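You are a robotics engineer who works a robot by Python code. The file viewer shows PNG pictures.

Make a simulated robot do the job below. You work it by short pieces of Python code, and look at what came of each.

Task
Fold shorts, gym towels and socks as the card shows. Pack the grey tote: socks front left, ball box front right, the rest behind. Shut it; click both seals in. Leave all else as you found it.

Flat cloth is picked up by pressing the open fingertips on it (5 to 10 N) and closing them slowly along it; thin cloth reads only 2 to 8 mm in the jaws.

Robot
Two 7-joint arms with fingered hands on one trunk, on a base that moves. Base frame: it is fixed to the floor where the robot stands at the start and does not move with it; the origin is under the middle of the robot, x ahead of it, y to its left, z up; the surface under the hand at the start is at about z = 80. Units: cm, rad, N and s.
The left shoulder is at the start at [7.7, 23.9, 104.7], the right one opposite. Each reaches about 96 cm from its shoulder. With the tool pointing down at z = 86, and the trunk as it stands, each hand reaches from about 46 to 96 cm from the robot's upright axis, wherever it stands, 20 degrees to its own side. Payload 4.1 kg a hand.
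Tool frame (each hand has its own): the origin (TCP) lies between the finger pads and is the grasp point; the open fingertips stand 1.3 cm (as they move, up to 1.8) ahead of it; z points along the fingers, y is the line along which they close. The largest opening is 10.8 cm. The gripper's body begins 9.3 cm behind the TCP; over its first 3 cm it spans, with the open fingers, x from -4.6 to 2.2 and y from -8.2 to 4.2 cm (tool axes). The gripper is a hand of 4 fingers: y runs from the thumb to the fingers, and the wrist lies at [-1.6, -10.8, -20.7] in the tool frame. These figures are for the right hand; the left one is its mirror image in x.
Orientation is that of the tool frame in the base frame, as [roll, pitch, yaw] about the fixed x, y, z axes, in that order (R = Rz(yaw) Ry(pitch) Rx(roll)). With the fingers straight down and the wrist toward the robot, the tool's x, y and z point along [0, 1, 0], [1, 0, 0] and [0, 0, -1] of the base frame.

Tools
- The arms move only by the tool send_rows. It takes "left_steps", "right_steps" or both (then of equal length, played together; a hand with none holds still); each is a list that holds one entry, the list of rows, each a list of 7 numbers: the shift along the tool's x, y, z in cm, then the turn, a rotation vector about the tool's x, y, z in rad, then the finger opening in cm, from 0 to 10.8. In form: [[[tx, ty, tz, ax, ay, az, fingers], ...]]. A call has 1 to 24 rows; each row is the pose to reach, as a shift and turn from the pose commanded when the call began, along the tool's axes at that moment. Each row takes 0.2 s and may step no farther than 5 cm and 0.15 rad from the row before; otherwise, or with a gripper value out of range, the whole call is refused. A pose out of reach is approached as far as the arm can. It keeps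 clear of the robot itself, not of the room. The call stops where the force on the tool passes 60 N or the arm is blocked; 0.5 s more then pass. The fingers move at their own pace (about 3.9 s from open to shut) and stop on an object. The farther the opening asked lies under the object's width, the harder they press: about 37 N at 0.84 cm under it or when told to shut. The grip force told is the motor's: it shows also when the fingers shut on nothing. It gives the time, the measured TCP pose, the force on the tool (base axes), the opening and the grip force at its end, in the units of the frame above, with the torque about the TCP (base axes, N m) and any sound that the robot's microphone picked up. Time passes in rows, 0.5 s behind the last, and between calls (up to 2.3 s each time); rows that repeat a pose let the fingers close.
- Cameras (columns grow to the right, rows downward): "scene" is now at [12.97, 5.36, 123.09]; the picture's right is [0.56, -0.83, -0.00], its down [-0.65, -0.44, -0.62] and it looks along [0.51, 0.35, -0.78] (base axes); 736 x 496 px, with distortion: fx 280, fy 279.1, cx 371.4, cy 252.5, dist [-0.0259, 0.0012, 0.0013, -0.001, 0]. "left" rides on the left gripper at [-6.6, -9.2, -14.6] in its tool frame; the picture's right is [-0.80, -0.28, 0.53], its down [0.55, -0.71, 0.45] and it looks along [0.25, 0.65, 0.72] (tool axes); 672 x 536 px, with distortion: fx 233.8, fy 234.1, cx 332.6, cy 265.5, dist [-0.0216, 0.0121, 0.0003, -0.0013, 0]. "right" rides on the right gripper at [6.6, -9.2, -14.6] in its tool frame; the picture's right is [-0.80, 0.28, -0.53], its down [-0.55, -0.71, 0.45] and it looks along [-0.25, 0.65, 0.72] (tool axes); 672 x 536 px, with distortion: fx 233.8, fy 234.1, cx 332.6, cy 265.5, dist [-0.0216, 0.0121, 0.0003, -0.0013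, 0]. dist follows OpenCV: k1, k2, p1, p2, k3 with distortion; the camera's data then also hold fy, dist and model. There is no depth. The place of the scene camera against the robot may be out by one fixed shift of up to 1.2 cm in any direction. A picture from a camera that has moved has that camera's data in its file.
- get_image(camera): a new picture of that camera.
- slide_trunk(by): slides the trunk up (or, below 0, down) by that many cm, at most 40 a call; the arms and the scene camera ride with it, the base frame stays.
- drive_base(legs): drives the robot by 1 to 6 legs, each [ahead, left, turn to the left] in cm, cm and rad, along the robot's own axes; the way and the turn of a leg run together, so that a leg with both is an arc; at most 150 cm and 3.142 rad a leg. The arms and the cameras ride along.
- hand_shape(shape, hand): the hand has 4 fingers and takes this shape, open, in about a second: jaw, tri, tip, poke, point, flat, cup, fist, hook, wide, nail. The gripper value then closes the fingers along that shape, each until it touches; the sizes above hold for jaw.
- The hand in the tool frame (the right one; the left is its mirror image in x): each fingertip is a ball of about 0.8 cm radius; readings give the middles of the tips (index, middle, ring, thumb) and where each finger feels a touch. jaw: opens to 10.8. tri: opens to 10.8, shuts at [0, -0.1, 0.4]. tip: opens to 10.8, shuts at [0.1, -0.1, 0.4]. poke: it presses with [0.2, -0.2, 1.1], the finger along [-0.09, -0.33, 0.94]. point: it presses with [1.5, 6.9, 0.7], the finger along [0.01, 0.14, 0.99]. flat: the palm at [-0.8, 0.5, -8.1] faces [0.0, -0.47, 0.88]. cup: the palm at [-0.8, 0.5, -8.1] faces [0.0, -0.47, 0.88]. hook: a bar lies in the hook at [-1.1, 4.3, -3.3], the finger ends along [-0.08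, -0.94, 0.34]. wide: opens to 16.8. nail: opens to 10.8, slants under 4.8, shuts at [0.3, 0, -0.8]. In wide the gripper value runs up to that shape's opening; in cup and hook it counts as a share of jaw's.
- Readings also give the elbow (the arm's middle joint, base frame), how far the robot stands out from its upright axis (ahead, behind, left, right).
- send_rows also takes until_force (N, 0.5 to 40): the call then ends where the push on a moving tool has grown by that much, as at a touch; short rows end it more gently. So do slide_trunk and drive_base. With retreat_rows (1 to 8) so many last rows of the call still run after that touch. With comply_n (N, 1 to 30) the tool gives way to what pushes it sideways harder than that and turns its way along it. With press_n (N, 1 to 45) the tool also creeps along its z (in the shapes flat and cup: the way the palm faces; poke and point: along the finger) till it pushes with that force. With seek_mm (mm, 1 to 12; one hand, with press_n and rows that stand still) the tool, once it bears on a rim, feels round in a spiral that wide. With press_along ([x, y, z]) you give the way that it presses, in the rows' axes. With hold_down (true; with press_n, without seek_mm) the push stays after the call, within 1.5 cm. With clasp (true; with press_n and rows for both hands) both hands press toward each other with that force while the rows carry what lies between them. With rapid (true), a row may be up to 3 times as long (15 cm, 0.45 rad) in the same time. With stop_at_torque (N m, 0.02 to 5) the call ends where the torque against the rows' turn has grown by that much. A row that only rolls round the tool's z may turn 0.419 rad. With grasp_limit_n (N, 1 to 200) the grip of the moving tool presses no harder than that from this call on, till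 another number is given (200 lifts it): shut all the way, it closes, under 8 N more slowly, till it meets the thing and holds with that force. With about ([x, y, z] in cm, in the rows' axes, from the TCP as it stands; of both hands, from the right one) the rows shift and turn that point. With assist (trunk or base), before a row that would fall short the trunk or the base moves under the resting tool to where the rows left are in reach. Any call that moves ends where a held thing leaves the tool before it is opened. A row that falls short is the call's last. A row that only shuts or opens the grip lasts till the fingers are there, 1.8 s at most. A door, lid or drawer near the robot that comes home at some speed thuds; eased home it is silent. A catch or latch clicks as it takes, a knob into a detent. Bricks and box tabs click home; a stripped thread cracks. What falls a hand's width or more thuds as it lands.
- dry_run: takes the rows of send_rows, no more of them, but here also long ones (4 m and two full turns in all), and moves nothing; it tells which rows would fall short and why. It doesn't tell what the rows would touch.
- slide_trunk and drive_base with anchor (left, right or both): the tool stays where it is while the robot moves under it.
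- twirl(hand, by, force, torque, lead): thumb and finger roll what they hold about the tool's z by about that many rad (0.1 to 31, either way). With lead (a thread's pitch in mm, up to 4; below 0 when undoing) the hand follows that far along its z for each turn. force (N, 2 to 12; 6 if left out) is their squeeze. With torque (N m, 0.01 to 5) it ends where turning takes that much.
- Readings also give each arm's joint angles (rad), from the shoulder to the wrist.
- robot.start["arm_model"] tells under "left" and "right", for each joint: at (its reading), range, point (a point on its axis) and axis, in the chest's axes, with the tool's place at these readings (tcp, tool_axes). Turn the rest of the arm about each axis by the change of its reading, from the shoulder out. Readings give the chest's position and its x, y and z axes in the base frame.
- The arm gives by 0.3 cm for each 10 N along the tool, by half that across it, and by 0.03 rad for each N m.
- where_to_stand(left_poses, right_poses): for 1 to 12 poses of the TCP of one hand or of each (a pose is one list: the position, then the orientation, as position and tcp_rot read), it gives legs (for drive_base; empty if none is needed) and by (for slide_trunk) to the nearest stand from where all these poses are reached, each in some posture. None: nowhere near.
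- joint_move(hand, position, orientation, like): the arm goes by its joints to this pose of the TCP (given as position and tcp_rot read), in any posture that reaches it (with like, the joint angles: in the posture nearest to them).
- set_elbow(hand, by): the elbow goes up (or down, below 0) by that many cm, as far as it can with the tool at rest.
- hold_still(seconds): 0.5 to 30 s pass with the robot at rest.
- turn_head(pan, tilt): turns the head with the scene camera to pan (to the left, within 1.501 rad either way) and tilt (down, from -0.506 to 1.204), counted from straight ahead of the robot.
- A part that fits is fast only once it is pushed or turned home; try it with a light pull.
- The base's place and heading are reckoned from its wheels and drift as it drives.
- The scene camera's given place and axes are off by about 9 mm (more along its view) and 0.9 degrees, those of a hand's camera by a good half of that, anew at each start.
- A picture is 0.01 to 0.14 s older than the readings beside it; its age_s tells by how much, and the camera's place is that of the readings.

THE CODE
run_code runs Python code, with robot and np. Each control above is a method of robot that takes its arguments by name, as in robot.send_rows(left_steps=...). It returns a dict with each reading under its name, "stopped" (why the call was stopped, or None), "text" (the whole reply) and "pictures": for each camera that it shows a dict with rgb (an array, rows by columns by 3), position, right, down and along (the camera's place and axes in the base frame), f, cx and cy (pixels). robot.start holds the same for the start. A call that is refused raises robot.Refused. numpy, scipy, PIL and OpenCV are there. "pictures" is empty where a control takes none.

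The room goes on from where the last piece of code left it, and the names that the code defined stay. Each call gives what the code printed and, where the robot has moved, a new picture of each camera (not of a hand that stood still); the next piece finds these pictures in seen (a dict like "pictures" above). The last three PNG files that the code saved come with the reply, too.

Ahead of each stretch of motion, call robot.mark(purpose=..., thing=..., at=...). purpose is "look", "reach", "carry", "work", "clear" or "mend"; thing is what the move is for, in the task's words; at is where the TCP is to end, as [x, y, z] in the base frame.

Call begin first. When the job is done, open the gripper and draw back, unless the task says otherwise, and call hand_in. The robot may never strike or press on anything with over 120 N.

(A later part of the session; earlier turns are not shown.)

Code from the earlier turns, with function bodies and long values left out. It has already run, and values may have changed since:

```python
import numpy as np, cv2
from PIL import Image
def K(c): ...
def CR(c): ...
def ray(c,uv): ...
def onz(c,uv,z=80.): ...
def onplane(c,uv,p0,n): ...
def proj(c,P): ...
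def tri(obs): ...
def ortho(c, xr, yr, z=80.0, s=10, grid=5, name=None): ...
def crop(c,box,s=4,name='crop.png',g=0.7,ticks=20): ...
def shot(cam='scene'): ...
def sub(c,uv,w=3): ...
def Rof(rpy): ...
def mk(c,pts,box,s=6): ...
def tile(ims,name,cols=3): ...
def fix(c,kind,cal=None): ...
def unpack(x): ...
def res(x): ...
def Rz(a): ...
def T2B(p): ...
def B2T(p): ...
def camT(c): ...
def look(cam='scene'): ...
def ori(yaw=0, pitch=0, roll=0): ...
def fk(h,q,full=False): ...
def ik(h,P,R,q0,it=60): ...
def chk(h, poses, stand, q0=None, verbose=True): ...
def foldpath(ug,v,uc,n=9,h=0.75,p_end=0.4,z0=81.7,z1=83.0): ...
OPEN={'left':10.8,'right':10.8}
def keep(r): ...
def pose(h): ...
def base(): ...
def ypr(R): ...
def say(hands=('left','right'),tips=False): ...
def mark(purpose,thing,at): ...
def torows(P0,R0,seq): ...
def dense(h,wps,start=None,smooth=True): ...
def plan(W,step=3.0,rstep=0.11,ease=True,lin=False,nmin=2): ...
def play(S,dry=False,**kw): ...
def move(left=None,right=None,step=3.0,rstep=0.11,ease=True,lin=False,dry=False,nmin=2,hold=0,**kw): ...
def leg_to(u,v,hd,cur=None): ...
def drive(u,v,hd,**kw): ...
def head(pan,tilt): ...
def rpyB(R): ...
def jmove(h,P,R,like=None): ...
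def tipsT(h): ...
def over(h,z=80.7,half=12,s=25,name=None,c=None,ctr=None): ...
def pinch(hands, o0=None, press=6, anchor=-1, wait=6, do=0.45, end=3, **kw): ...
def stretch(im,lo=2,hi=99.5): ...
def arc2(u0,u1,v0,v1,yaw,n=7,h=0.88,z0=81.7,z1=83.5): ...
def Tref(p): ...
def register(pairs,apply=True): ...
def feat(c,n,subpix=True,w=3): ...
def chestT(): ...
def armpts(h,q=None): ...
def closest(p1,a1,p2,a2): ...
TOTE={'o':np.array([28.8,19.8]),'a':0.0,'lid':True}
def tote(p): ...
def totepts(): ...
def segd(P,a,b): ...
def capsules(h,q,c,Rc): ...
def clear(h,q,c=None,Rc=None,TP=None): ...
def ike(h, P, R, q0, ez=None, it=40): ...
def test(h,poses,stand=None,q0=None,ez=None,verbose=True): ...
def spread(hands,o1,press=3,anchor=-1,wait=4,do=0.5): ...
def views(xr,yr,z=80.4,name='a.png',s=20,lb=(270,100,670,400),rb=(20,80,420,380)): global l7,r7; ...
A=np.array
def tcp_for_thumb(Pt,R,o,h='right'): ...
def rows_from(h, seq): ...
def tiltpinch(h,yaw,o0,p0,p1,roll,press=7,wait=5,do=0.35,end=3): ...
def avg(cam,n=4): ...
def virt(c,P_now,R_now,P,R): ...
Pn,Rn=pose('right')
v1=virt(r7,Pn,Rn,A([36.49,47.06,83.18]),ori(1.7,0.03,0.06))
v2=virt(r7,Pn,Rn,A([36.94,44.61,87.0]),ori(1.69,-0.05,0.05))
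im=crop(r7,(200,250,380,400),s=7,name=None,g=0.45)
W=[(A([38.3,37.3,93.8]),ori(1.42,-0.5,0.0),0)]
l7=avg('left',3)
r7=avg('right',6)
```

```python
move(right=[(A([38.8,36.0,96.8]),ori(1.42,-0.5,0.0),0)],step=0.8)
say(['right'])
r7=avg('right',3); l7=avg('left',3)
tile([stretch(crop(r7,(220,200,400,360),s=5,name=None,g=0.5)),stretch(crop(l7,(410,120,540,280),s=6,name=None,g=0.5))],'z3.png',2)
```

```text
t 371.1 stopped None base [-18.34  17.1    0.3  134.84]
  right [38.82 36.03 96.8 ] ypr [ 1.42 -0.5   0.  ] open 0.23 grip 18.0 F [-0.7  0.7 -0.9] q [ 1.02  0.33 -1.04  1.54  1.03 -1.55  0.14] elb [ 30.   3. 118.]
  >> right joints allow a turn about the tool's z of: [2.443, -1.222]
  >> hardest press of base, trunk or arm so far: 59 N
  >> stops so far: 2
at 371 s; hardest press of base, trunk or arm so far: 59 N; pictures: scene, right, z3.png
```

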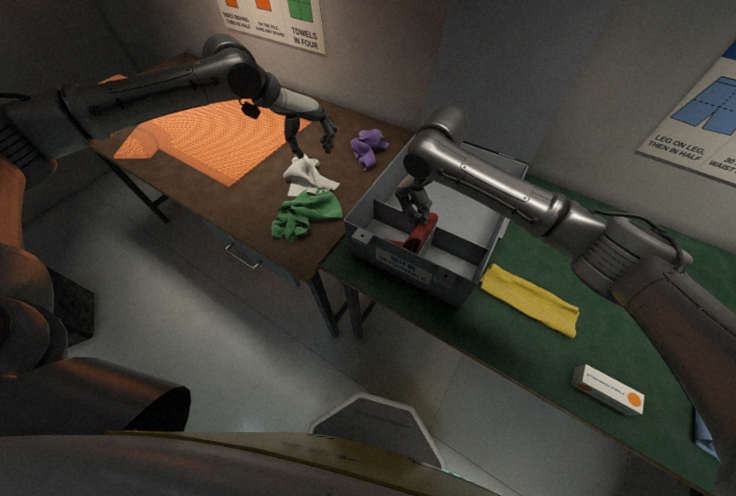

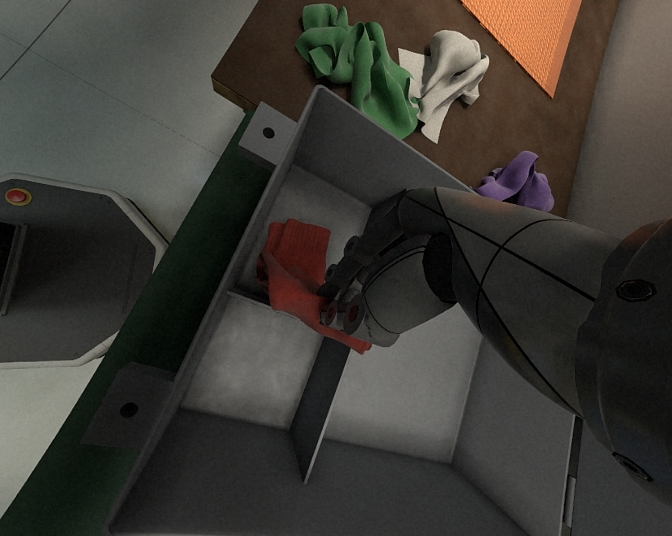

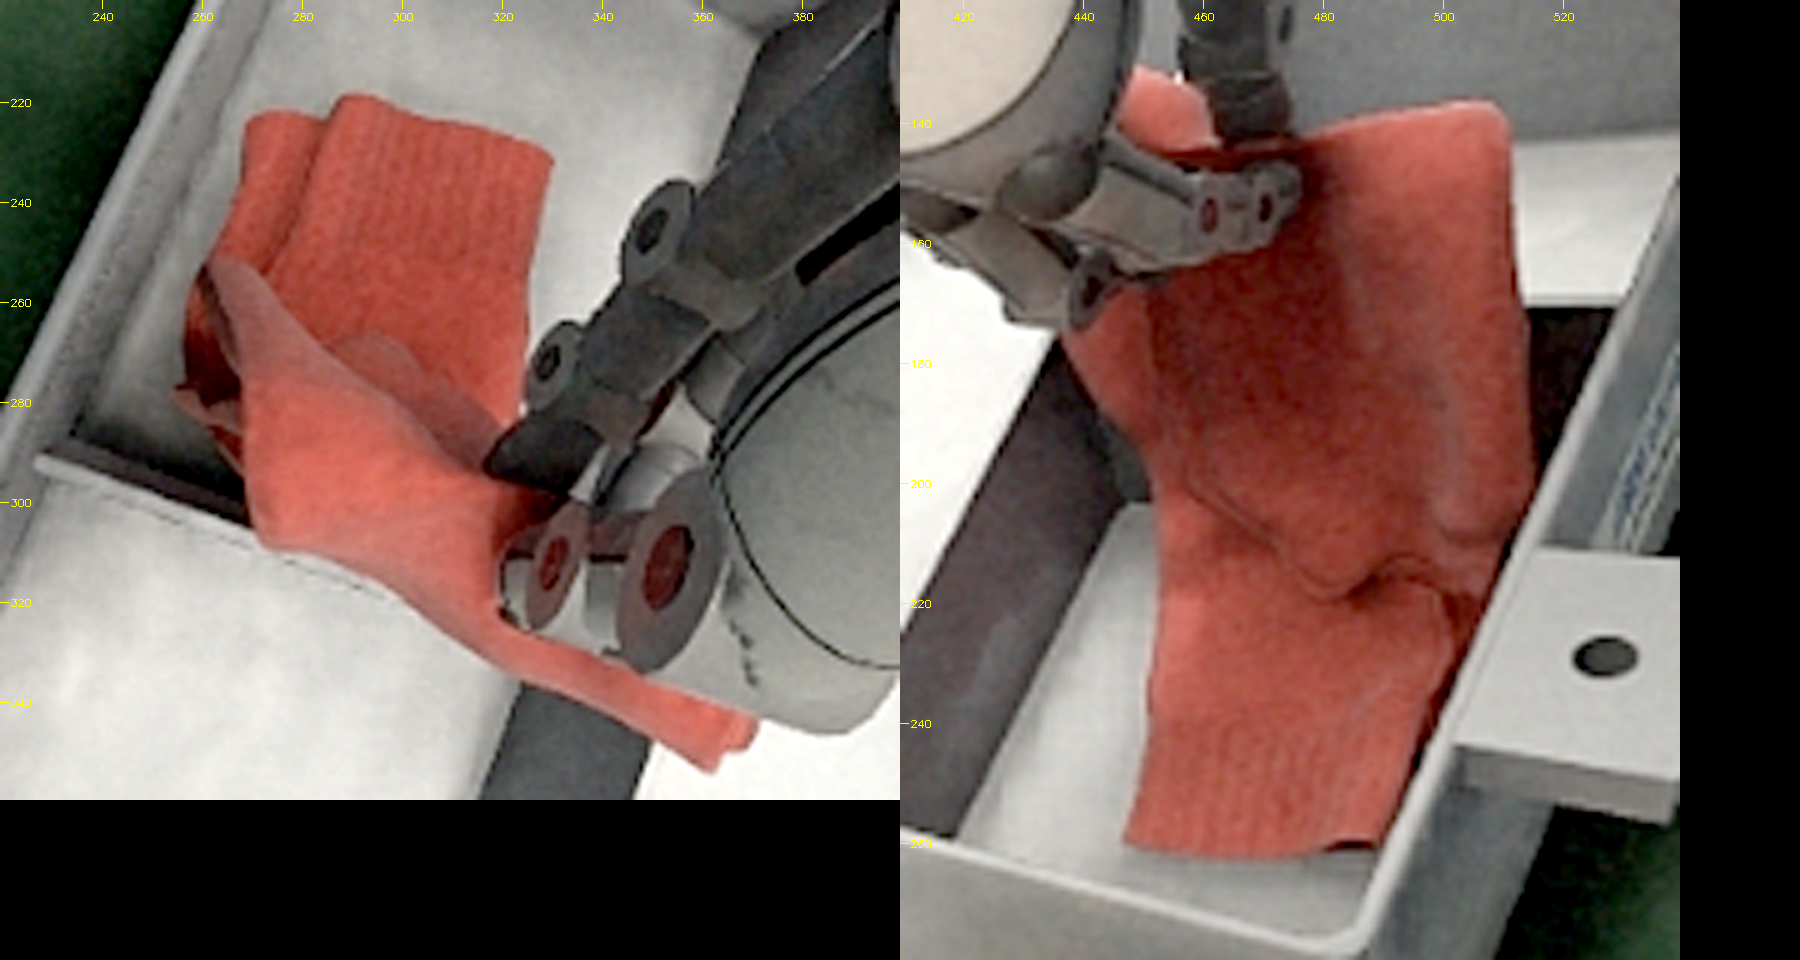

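```python
for a,b in [((482,219),(295,266)),((509,209),(263,251)),((447,260),(330,231))]:
    print(tri([(l7,a),(r7,b)]))
print(onz(r7,(270,222),81.2),onz(r7,(290,218),81.8))
WH=[(A([38.8,36.6,94.8]),ori(1.42,-0.5,0),0),(A([38.7,40.5,93.0]),ori(1.48,-0.5,0),0),(A([38.4,44.0,90.0]),ori(1.55,-0.42,0),0),(A([38.0,45.3,86.2]),ori(1.62,-0.3,0),0)]
test('right',[(w[0],w[1]) for w in WH])
```

```text
(array([36.56, 39.16, 84.12]), [0.05860788573787276, 0.05860788573786622])
(array([32.5 , 38.92, 87.29]), [0.23704814983886927, 0.23704814983886172])
(array([39.87, 46.58, 80.88]), [0.041203256687314484, 0.04120325668730748])
[[31.48 43.68 81.2 ]] [[33.66 45.29 81.8 ]]
right [38.8 36.6 94.8] err 0.0 margin 0.50 j5 elbow [ 30.   4. 117.] clear palm 8.3 fore 16.9
right [38.7 40.5 93. ] err 0.0 margin 0.56 j5 elbow [ 29.   8. 117.] clear palm 6.2 fore 16.3
right [38.4 44.  90. ] err 0.0 margin 0.52 j1 elbow [ 27.  11. 116.] clear palm 2.3 fore 14.2
right [38.  45.3 86.2] err 0.0 margin 0.51 j1 elbow [ 26.  10. 114.] clear palm 1.8 fore 10.5
at 371 s; hardest press of base, trunk or arm so far: 59 N; pictures: none, as the robot has not moved
```

```python
WH=[(A([38.7,35.8,93.6]),ori(1.42,-0.55,0),0),(A([38.5,39.0,92.0]),ori(1.48,-0.52,0),0),(A([38.2,43.0,89.2]),ori(1.55,-0.42,0),0),(A([37.9,45.0,85.6]),ori(1.6,-0.28,0),0)]
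test('right',[(w[0],w[1]) for w in WH])
move(right=WH,step=1.0,until_force=12)
say(['right'])
r7=avg('right',3); l7=avg('left',3)
tile([stretch(crop(r7,(180,200,420,480),s=3.5,name=None,g=0.5)),stretch(crop(l7,(410,140,540,300),s=6,name=None,g=0.5))],'z3.png',2)
```

```text
right [38.7 35.8 93.6] err 0.0 margin 0.48 j5 elbow [ 30.   5. 117.] clear palm 7.6 fore 16.3
right [38.5 39.  92. ] err 0.0 margin 0.55 j5 elbow [ 29.   7. 117.] clear palm 6.6 fore 15.6
right [38.2 43.  89.2] err 0.0 margin 0.54 j1 elbow [ 27.  10. 116.] clear palm 3.2 fore 13.4
right [37.9 45.  85.6] err 0.0 margin 0.52 j1 elbow [ 26.   9. 114.] clear palm 2.2 fore 9.7
t 378.0 stopped None base [-18.34  17.1    0.3  134.84]
  right [37.84 45.06 85.63] ypr [ 1.6  -0.28 -0.  ] open 0.03 grip 18.4 F [1.6 0.3 0. ] q [ 0.95  0.12 -1.11  1.19  0.96 -1.14 -0.18] elb [ 26.   9. 113.]
  >> right joints allow a turn about the tool's z of: [1.571, -0.524]
  >> hardest press of base, trunk or arm so far: 59 N
  >> stops so far: 2
at 378 s; hardest press of base, trunk or arm so far: 59 N; pictures: scene, right, z3.png
```

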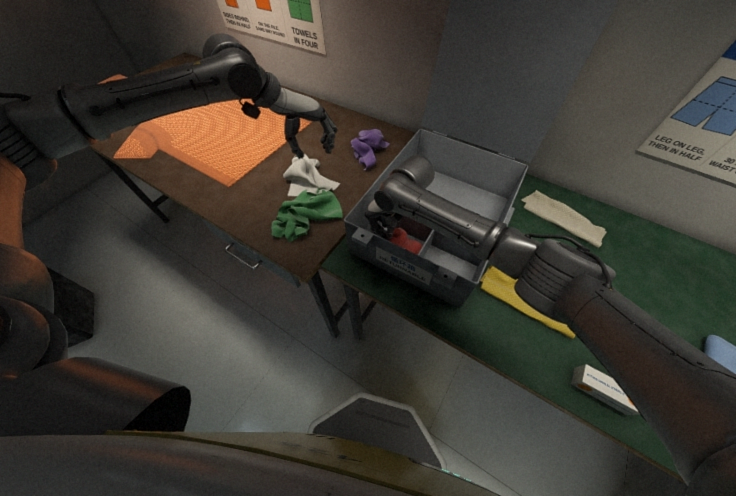

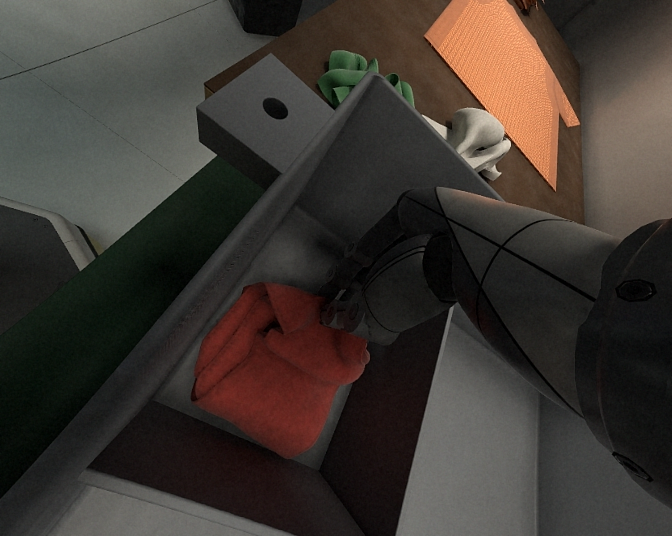

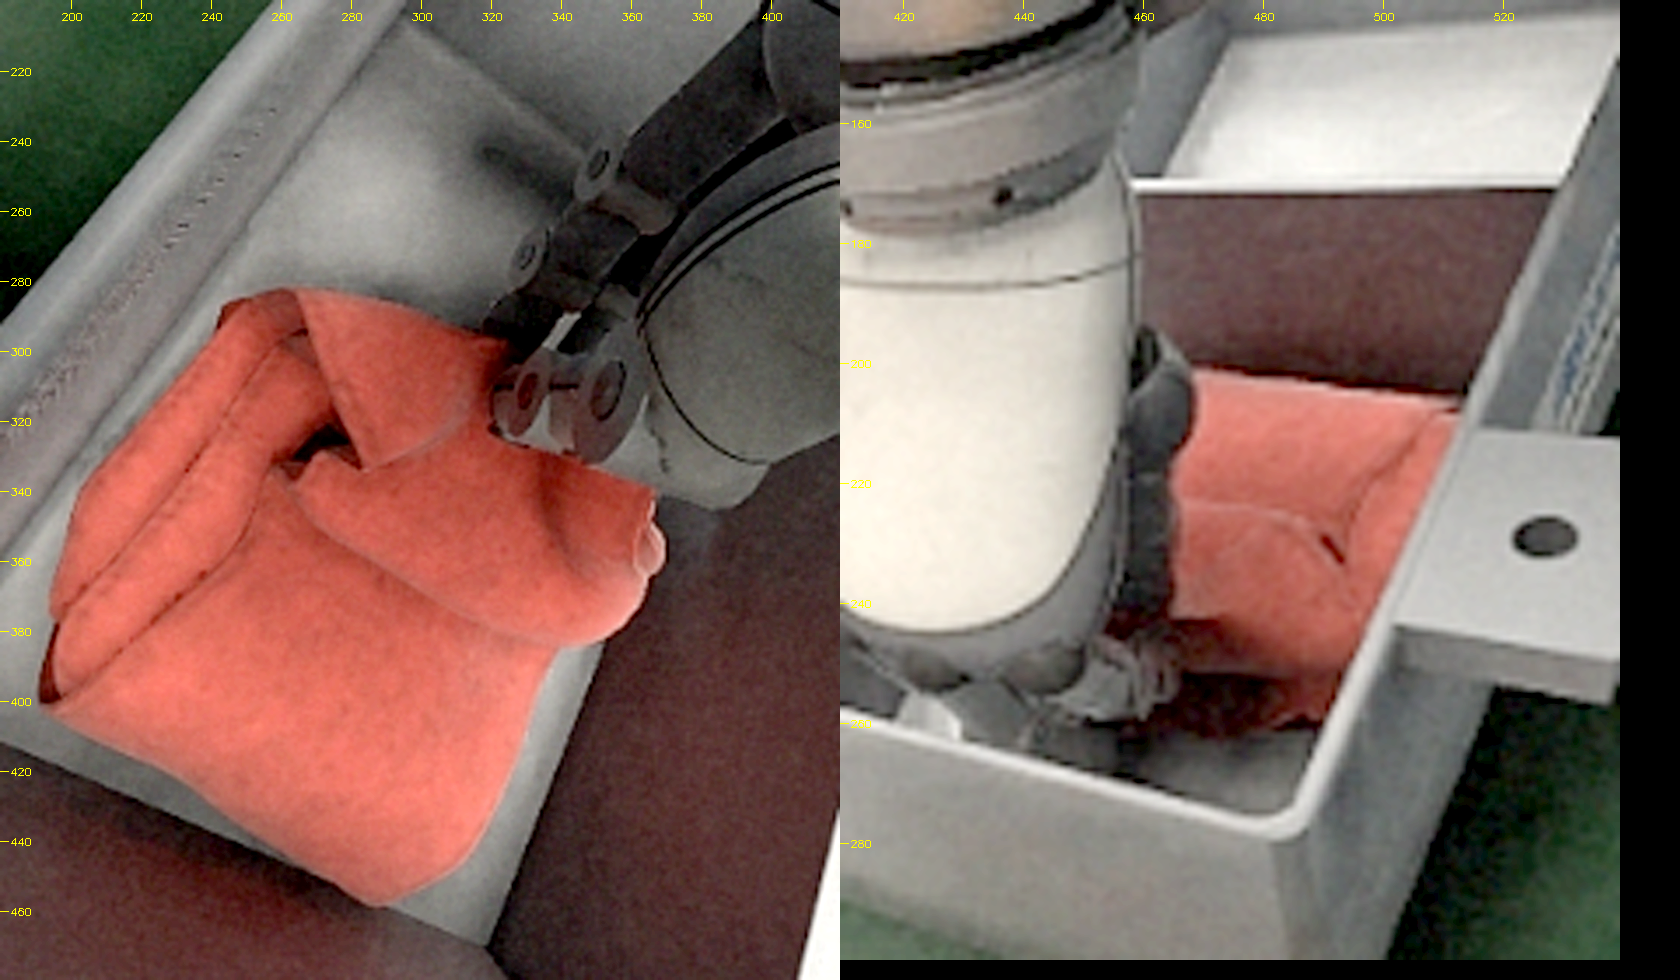

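```python
WH=[(A([36.7,47.3,85.0]),ori(1.68,-0.12,0.02),0)]
test('right',[(w[0],w[1]) for w in WH])
move(right=WH,step=0.6,rstep=0.04,until_force=8)
say(['right'])
r7=avg('right',3); l7=avg('left',3)
tile([stretch(crop(r7,(160,200,420,500),s=3.2,name=None,g=0.5)),stretch(ortho(r7,(28,48),(32,56),z=83,s=36,grid=2))],'z3.png',2)
```

```text
right [36.7 47.3 85. ] err 0.0 margin 0.52 j1 elbow [ 25.   9. 112.] clear palm 0.9 fore 8.8
t 379.9 stopped None base [-18.34  17.1    0.3  134.84]
  right [36.67 47.24 84.97] ypr [ 1.68 -0.12  0.02] open 0.0 grip 18.1 F [1.  1.2 0.1] q [ 0.9   0.13 -1.07  1.2   1.03 -1.01 -0.33] elb [ 25.   8. 112.]
  >> right joints allow a turn about the tool's z of: [1.571, -0.524]
  >> hardest press of base, trunk or arm so far: 59 N
  >> stops so far: 2
at 380 s; hardest press of base, trunk or arm so far: 59 N; pictures: scene, right, z3.png
```

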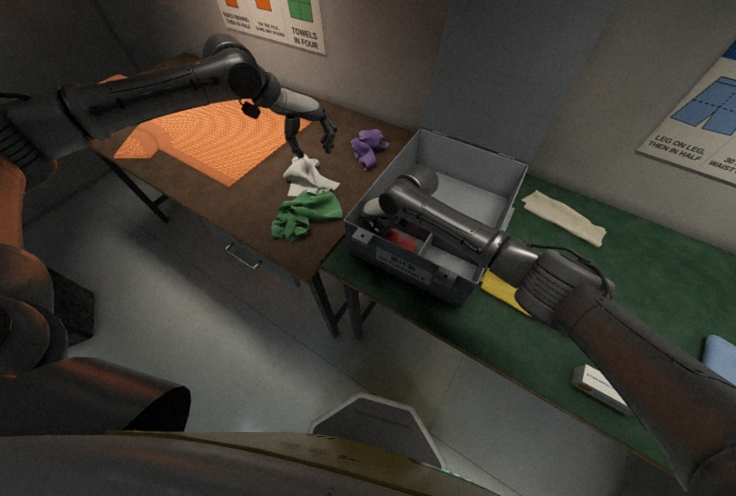

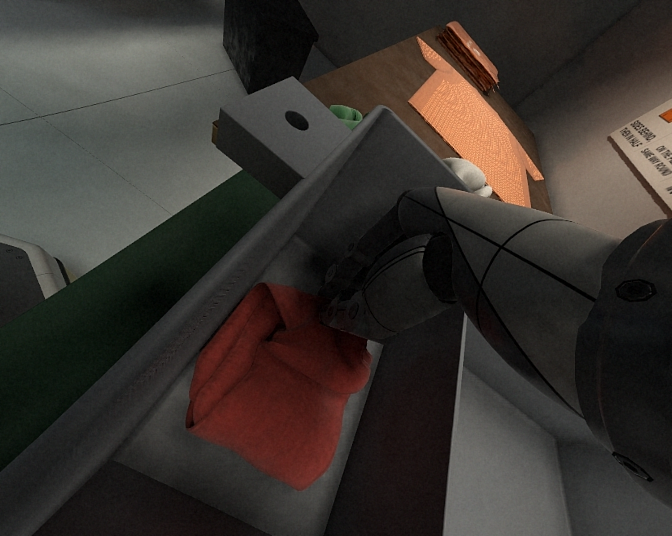

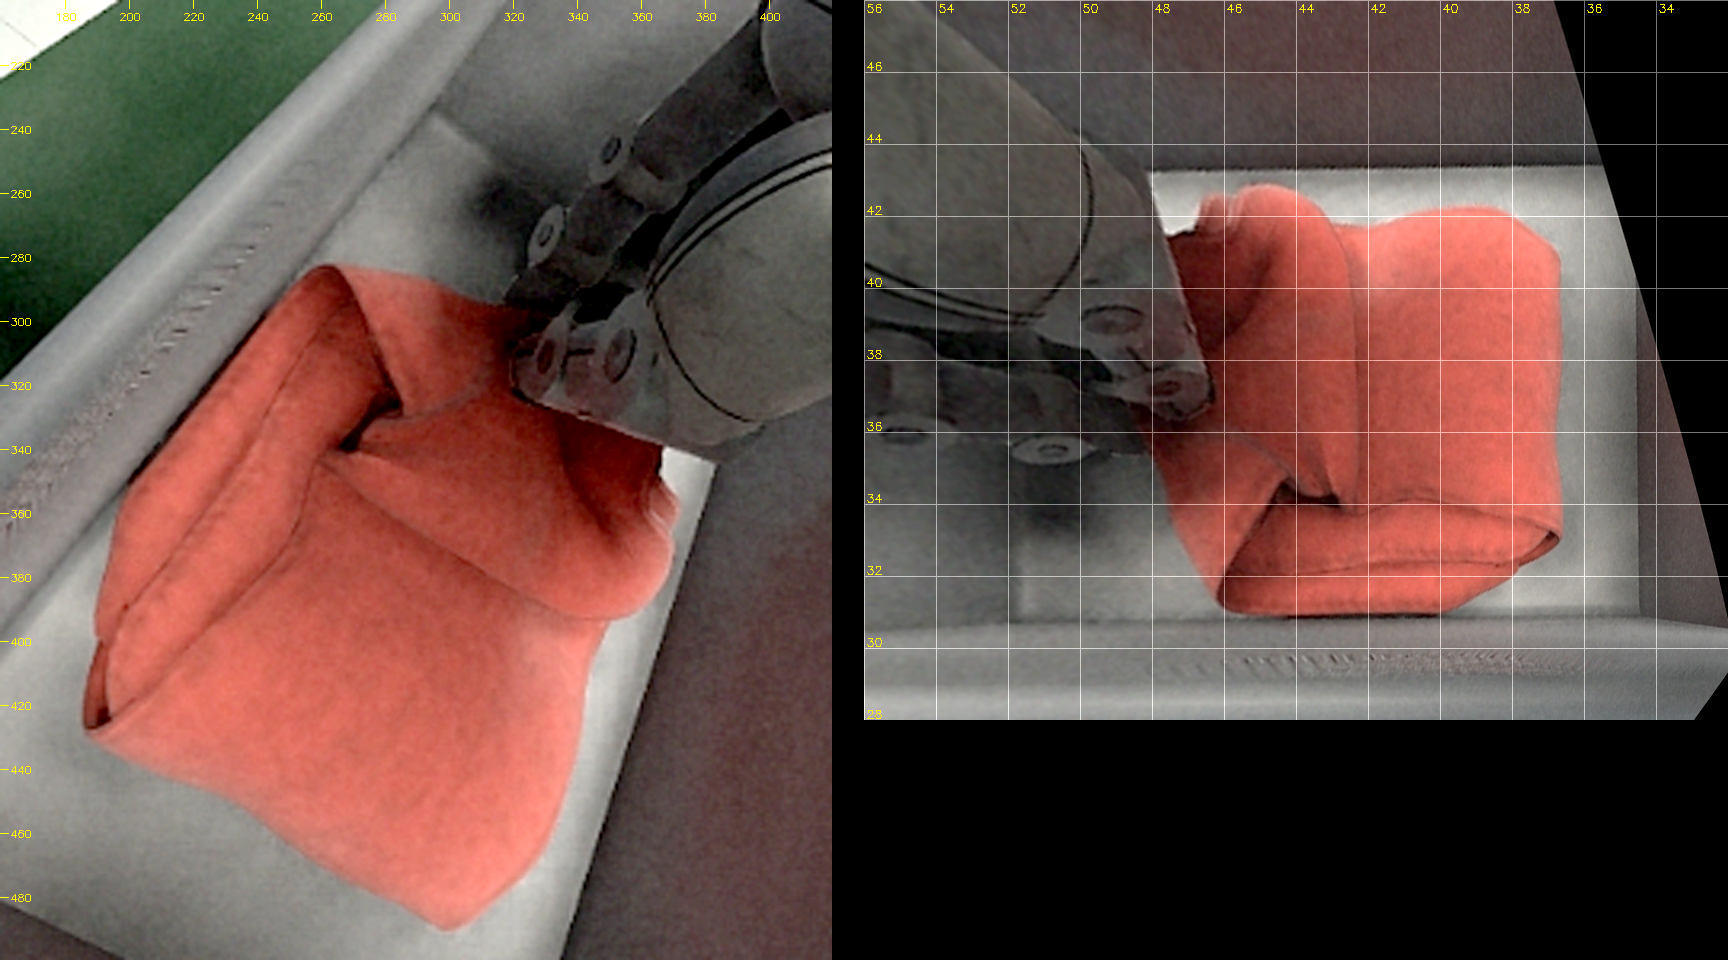

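```python
mark('clear','socks',(39,40,101))
Rd=ori(1.68,-0.05,0.02)
test('right',[(A([36.7,48.2,84.4]),Rd)])
move(right=[(A([36.7,47.4,84.6]),ori(1.68,-0.1,0.02),1.5),(A([36.7,47.6,84.4]),Rd,2.6)],step=0.1,hold=1)
move(right=[(A([36.7,48.4,84.4]),Rd,2.6),(A([36.8,48.4,87.0]),Rd,2.6)],step=0.6,until_force=8)
move(right=[(A([37.5,46.5,95]),ori(1.6,-0.05,0),4.0),(A([41.0,40,101]),ori(1.2,-0.15,0),6.4)],step=2.2)
say(['right'])
r7=avg('right',3); l7=avg('left',3)
tile([stretch(ortho(r7,(28,48),(32,56),z=83,s=36,grid=2)),stretch(crop(l7,(410,160,540,300),s=6,name=None,g=0.5))],'z3.png',2)
```

```text
right [36.7 48.2 84.4] err 0.0 margin 0.51 j1 elbow [ 25.   8. 112.] clear palm 0.4 fore 8.0
t 388.0 stopped None base [-18.34  17.1    0.3  134.98]
  right [ 40.97  40.03 101.03] ypr [ 1.2  -0.15  0.  ] open 6.32 grip 0.0 F [-0.3  0.5  0.8] q [ 0.93  0.36 -0.92  1.68  0.83 -1.37  0.33] elb [ 29.   0. 115.]
  >> right joints allow a turn about the tool's z of: [1.396, -1.571]
  >> hardest press of base, trunk or arm so far: 59 N
  >> stops so far: 2
at 388 s; hardest press of base, trunk or arm so far: 59 N; pictures: scene, right, z3.png
```

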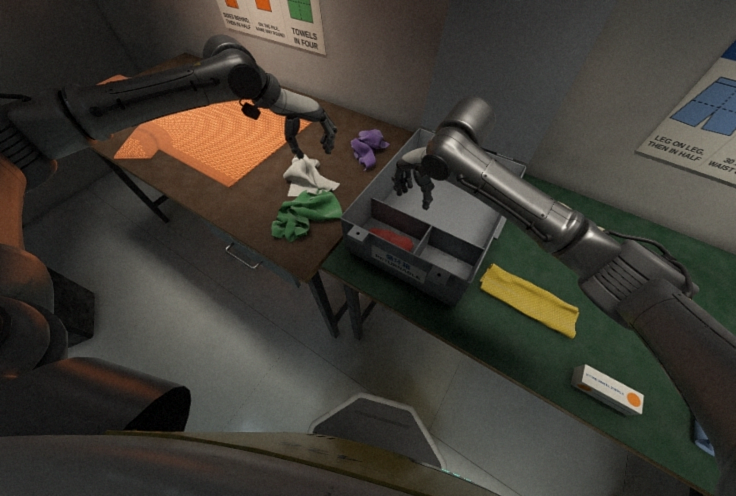

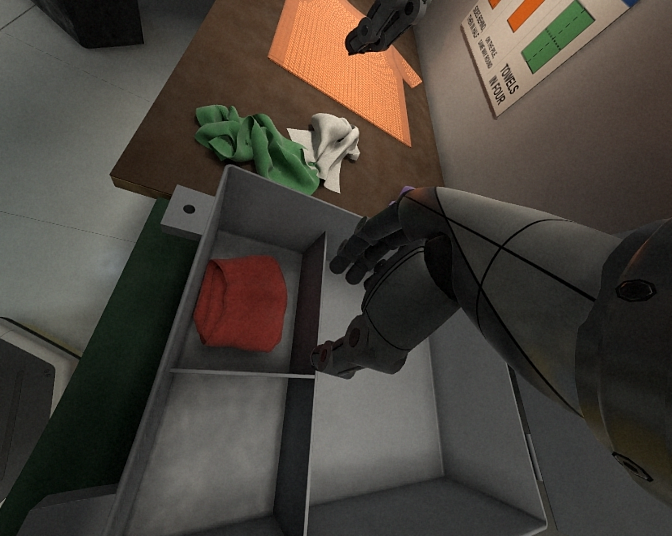

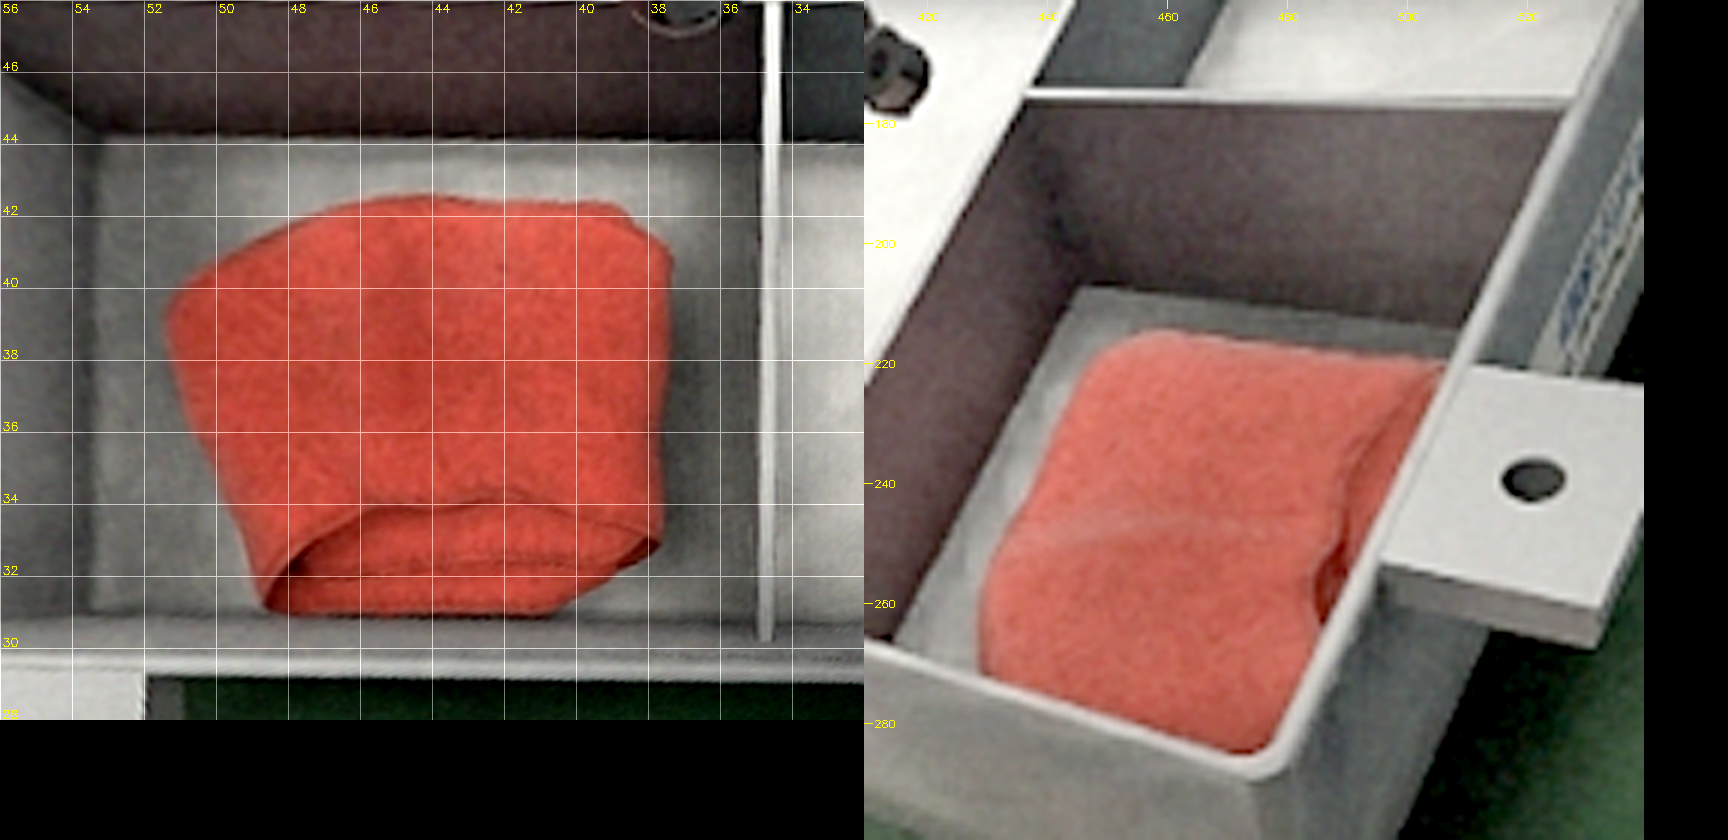

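```python
c0=avg('scene',3)
tile([stretch(ortho(r7,(24,50),(16,58),z=94.9,s=22,grid=2)),stretch(ortho(c0,(22,40),(-28,-6),z=84.2,s=32,grid=2))],'z3.png',2)
test('right',[(A([40,15,103]),ori(0.6,-0.1)),(A([33,-10,97]),ori(0.1,-0.05)),(A([29.5,-17,82.5]),ori(0,-0.15)),(A([33,-5,100]),ori(0,-0.15)),(A([38,12,102]),ori(0,-0.15)),(A([38.5,27.5,100]),ori(0,-0.15)),(A([38.5,27.5,83]),ori(0,-0.15))])
```

```text
right [ 40.  15. 103.] err 0.0 margin 0.26 j3 elbow [ 22. -21. 112.] clear palm 12.2 fore 23.9
right [ 33. -10.  97.] err 0.0 margin 0.09 j3 elbow [  0. -37. 117.] clear palm 20.8 fore 30.0
right [ 29.5 -17.   82.5] err 0.0 margin 0.42 j3 elbow [ -6. -36. 113.] clear palm 6.1 fore 17.4
right [ 33.  -5. 100.] err 0.0 margin 0.02 j3 elbow [  7. -34. 114.] clear palm 23.6 fore 27.3
right [ 38.  12. 102.] err 0.0 margin 0.10 j5 elbow [ 21. -19. 110.] clear palm 12.6 fore 22.5
right [ 38.5  27.5 100. ] err 0.0 margin 0.08 j5 elbow [ 24.  -5. 109.] clear palm 11.0 fore 15.2
right [38.5 27.5 83. ] err 0.0 margin 0.49 j5 elbow [ 20.  -6. 105.] clear palm 1.3 fore 2.8
at 388 s; hardest press of base, trunk or arm so far: 59 N; pictures: z3.png
```

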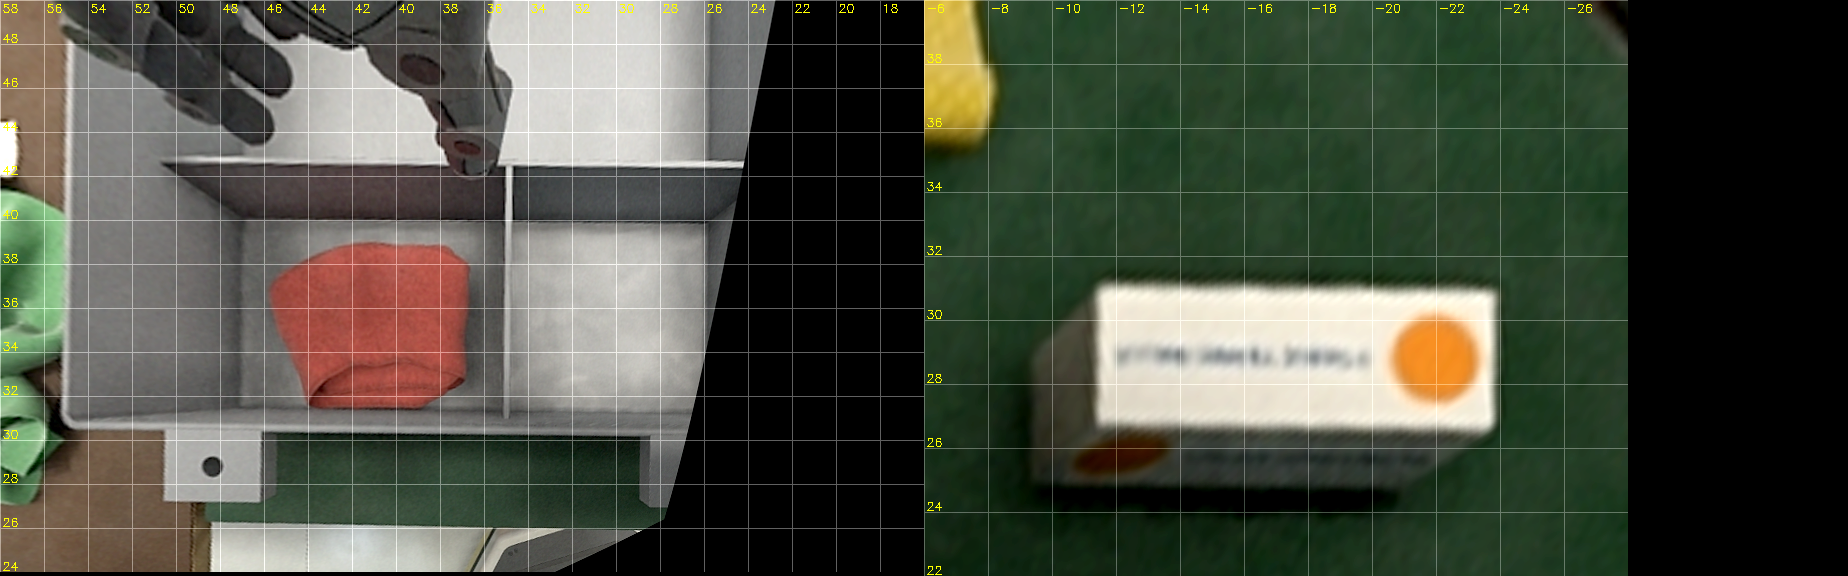

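```python
TOTE['o']=np.array([30.05,19.55]); TOTE['a']=-0.012
Rx_=ori(-0.01,-0.25,0.0)
B0=A([28.8,-17.3,82.8])
test('right',[(A([36,5,101]),ori(0.4,-0.2)),(B0+[1,2,9],Rx_),(B0,Rx_),(A([31,-8,98]),Rx_),(A([35,14,102]),Rx_),(A([36.6,27.5,100]),Rx_),(A([36.6,27.5,83.5]),Rx_)],stand=(-27,10,0.1,135))
mark('reach','ball box',B0)
drive(-27,10,0.1)
say()
move(right=[(A([35,5,100]),ori(0.45,-0.2),6.4),(B0+[1.0,2,10],ori(0.03,-0.25),6.6),(B0+[0.3,0,6],Rx_,6.6)],step=3.5)
say(['right'])
r7=avg('right',2)
tile([over('right',84.2,10,40,c=r7)],'z3.png',1)
```

```text
right [ 36.   5. 101.] err 0.0 margin 0.43 j5 elbow [ 12. -25. 113.] clear palm 16.2 fore 26.6
right [ 29.8 -15.3  91.8] err 0.0 margin 0.49 j3 elbow [ -2. -38. 110.] clear palm 15.2 fore 23.8
right [ 28.8 -17.3  82.8] err 0.0 margin 0.66 j3 elbow [ -5. -37. 108.] clear palm 6.2 fore 19.0
right [31. -8. 98.] err 0.0 margin 0.32 j5 elbow [  4. -34. 110.] clear palm 21.4 fore 23.9
right [ 35.  14. 102.] err 0.0 margin 0.18 j5 elbow [ 14. -15. 112.] clear palm 12.0 fore 23.6
right [ 36.6  27.5 100. ] err 0.0 margin 0.34 j5 elbow [ 15.  -3. 116.] clear palm 10.2 fore 19.7
right [36.6 27.5 83.5] err 0.0 margin 0.34 j1 elbow [ 11.  -1. 112.] clear palm 1.6 fore 4.4
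t 389.8 stopped None base [-26.75   9.6    0.1  134.97]
  left [ 35.99  46.47 107.89] ypr [-0.8  0.   0. ] open 4.71 grip 0.1 F [-1.6 -0.7  1. ] q [ 0.9   1.22 -0.92  1.83  1.53 -0.9  -0.16] elb [ -3.  68. 131.]
  right [ 35.87  20.98 100.95] ypr [ 1.01 -0.15  0.  ] open 6.5 grip 0.1 F [-0.1  0.   0.5] q [ 0.93  0.36 -0.92  1.68  0.83 -1.37  0.33] elb [ 17. -16. 115.]
  >> hardest press of base, trunk or arm so far: 59 N
  >> stops so far: 2
t 393.4 stopped None base [-26.74   9.62   0.1  134.89]
  right [ 29.05 -17.43  88.76] ypr [-0.   -0.25  0.  ] open 6.63 grip 0.0 F [ 1.2 -1.3  0.5] q [ 0.22  0.84 -0.58  2.01  0.51 -1.39  0.9 ] elb [ -4. -39. 110.]
  >> right joints allow a turn about the tool's z of: [0.873, -3.84]
  >> hardest press of base, trunk or arm so far: 59 N
  >> stops so far: 2
at 393 s; hardest press of base, trunk or arm so far: 59 N; pictures: scene, right, left, z3.png
```

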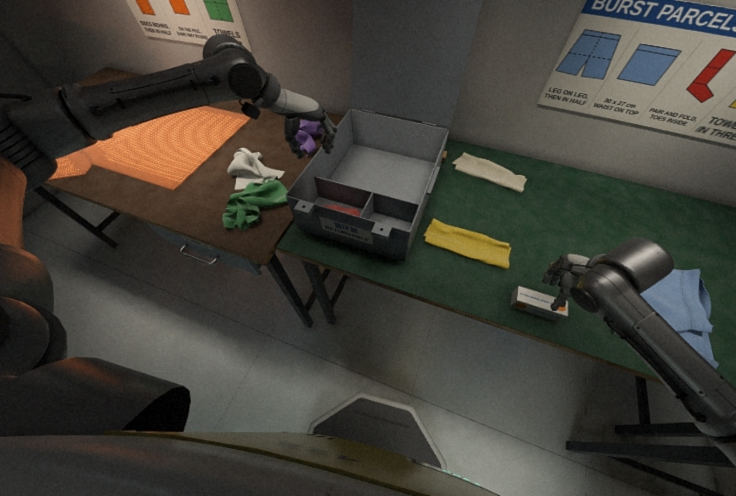

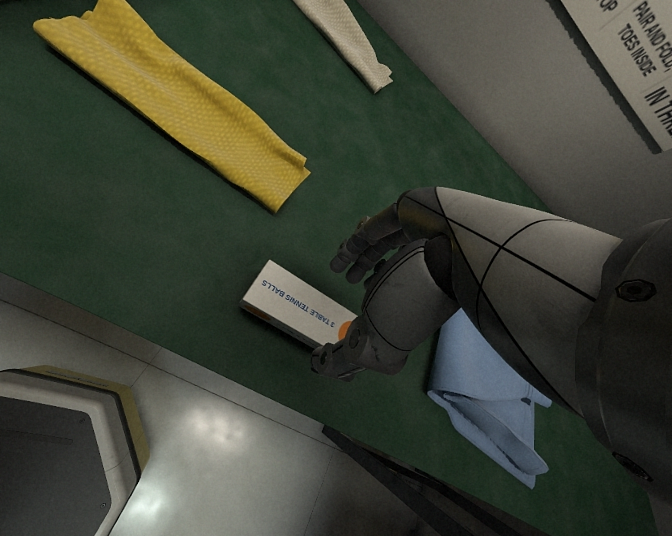

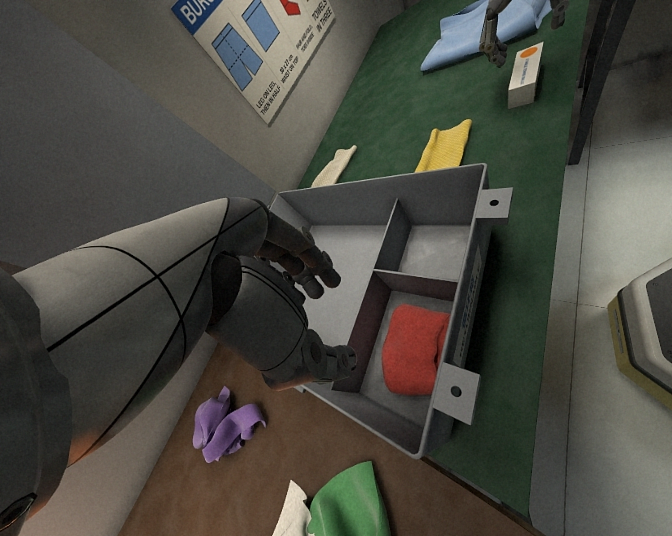

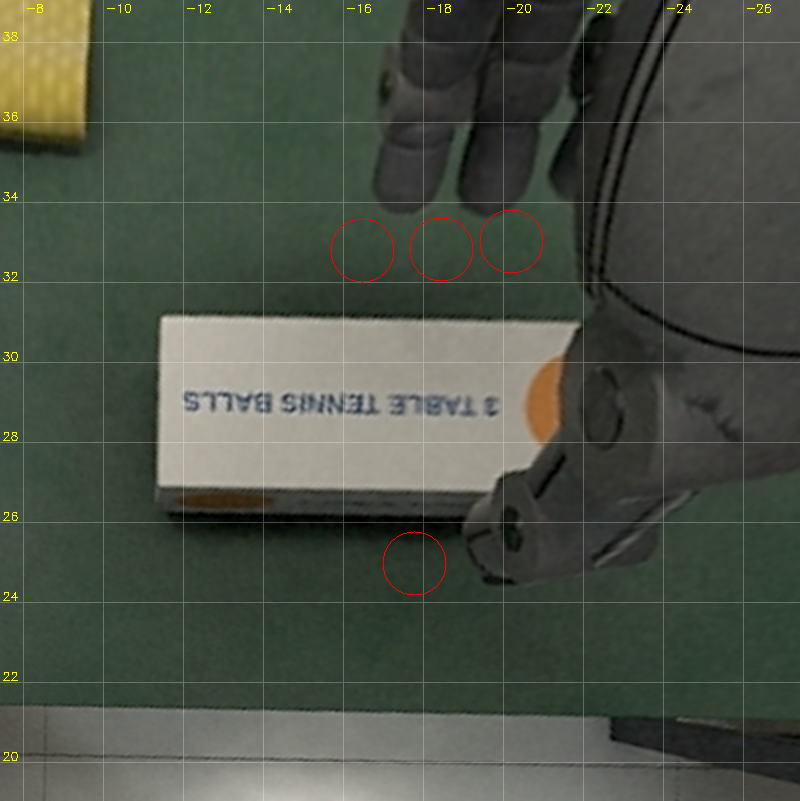

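```python
Rx_=ori(-0.02,-0.25,0.0); B0=A([29.05,-17.3,82.8])
move(right=[(B0,Rx_,5.6)],step=1.6)
rows=[[0,0,0,0,0,0,2.5]]*6
keep(robot.send_rows(right_steps=[rows],grasp_limit_n=6)); OPEN['right']=2.5
say(['right'],tips=True)
mark('carry','ball box',(36.6,27.5,83.5))
move(right=[(B0+[0.2,0.5,5],Rx_,2.5),(A([31,-8,97]),Rx_,2.5),(A([35,12,102]),ori(-0.01,-0.25),2.5),(A([36.6,26.5,100.5]),ori(-0.012,-0.25),2.5)],step=3.0)
say(['right'])
r7=avg('right',2); l7=avg('left',2)
P,_=pose('right')
tile([stretch(ortho(r7,(24,50),(14,40),z=94.9,s=24,grid=2)),stretch(ortho(r7,(24,50),(14,40),z=P[2]+1.4,s=24,grid=2)),stretch(ortho(l7,(24,50),(14,40),z=94.9,s=24,grid=2))],'z3.png',3)
```

```text
t 401.5 stopped None base [-26.74   9.62   0.1  134.9 ]
  right [ 29.32 -17.17  83.98] ypr [-0.02 -0.27 -0.01] open 4.11 grip 5.6 F [ 1.1 -0.1 24.5] q [ 0.22  0.78 -0.62  1.88  0.46 -1.31  0.88] elb [ -4. -37. 108.]
    tips [[0.86, 1.56, 0.27], [-0.99, 1.86, 0.28], [-2.82, 2.03, 0.07], [-0.57, -4.48, 0.19]]
  >> left_mean force: [0.03, -0.88, 0.34]
  >> right_mean force: [1.23, 0.27, 24.59]
  >> right_touch: [-, -, -, [-0.22, -4.54, 0.96]]
  >> right joints allow a turn about the tool's z of: [1.222, -3.84]
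  >> hardest press of base, trunk or arm so far: 59 N
  >> stops so far: 2
t 406.1 stopped None base [-26.74   9.61   0.1  135.01]
  right [36.08 26.39 99.65] ypr [-0.01 -0.23  0.  ] open 2.37 grip 0.0 F [ 0.6 -0.8 -1. ] q [ 1.04  0.15 -1.06  1.46  0.57 -1.66  1.41] elb [ 17.  -7. 117.]
  >> right joints allow a turn about the tool's z of: [1.222, -2.094]
  >> hardest press of base, trunk or arm so far: 59 N
  >> stops so far: 2
at 406 s; hardest press of base, trunk or arm so far: 59 N; pictures: scene, right, z3.png
```

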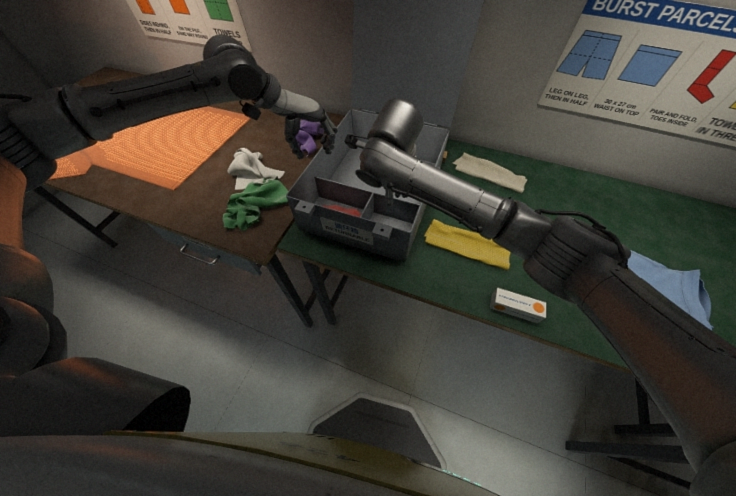

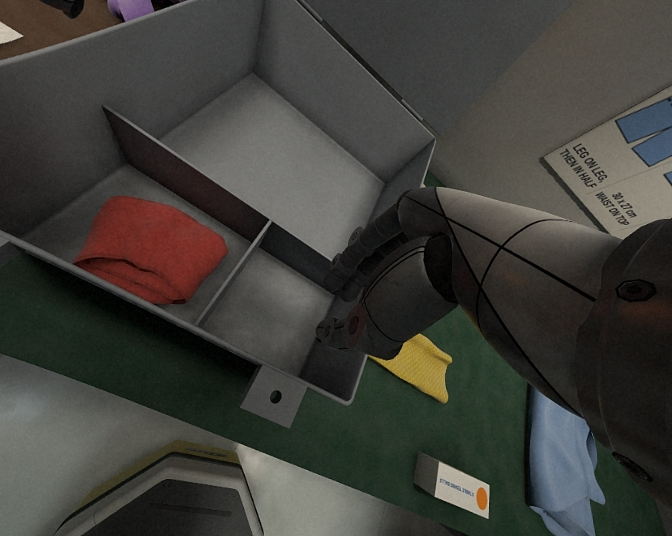

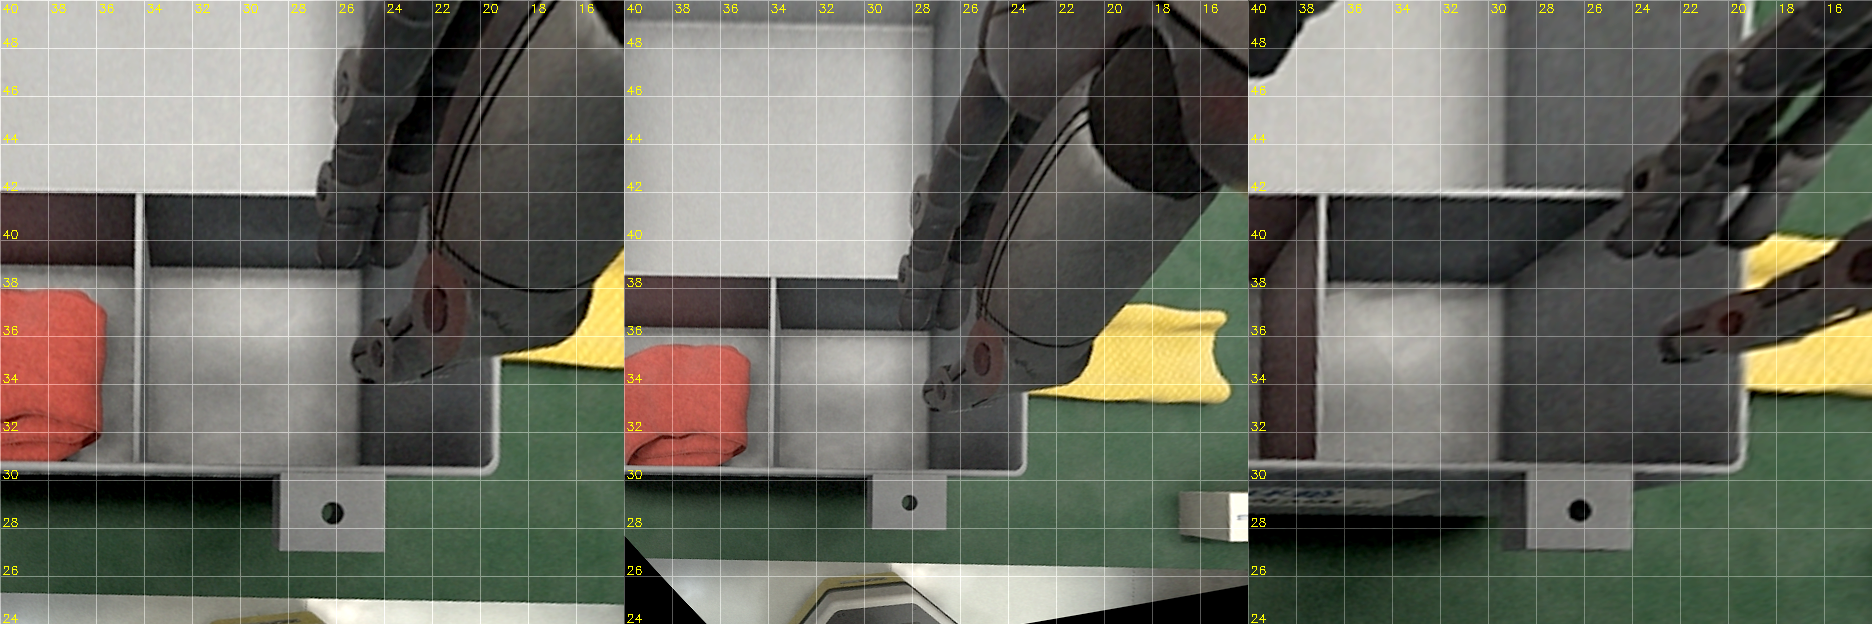

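```python
c0=avg('scene',4); r7=avg('right',4); l7=avg('left',3)
tile([stretch(ortho(c0,(20,40),(-28,-2),z=84.2,s=24,grid=2)),stretch(ortho(r7,(20,40),(-28,-2),z=84.2,s=24,grid=2)),stretch(ortho(l7,(20,40),(-28,-2),z=84.2,s=24,grid=2)),stretch(crop(r7,(400,440,505,530),s=6,name=None,g=0.7)),stretch(crop(c0,(480,275,560,335),s=8,name=None,g=0.7))],'z3.png',3)
```

```text
at 406 s; hardest press of base, trunk or arm so far: 59 N; pictures: z3.png
```

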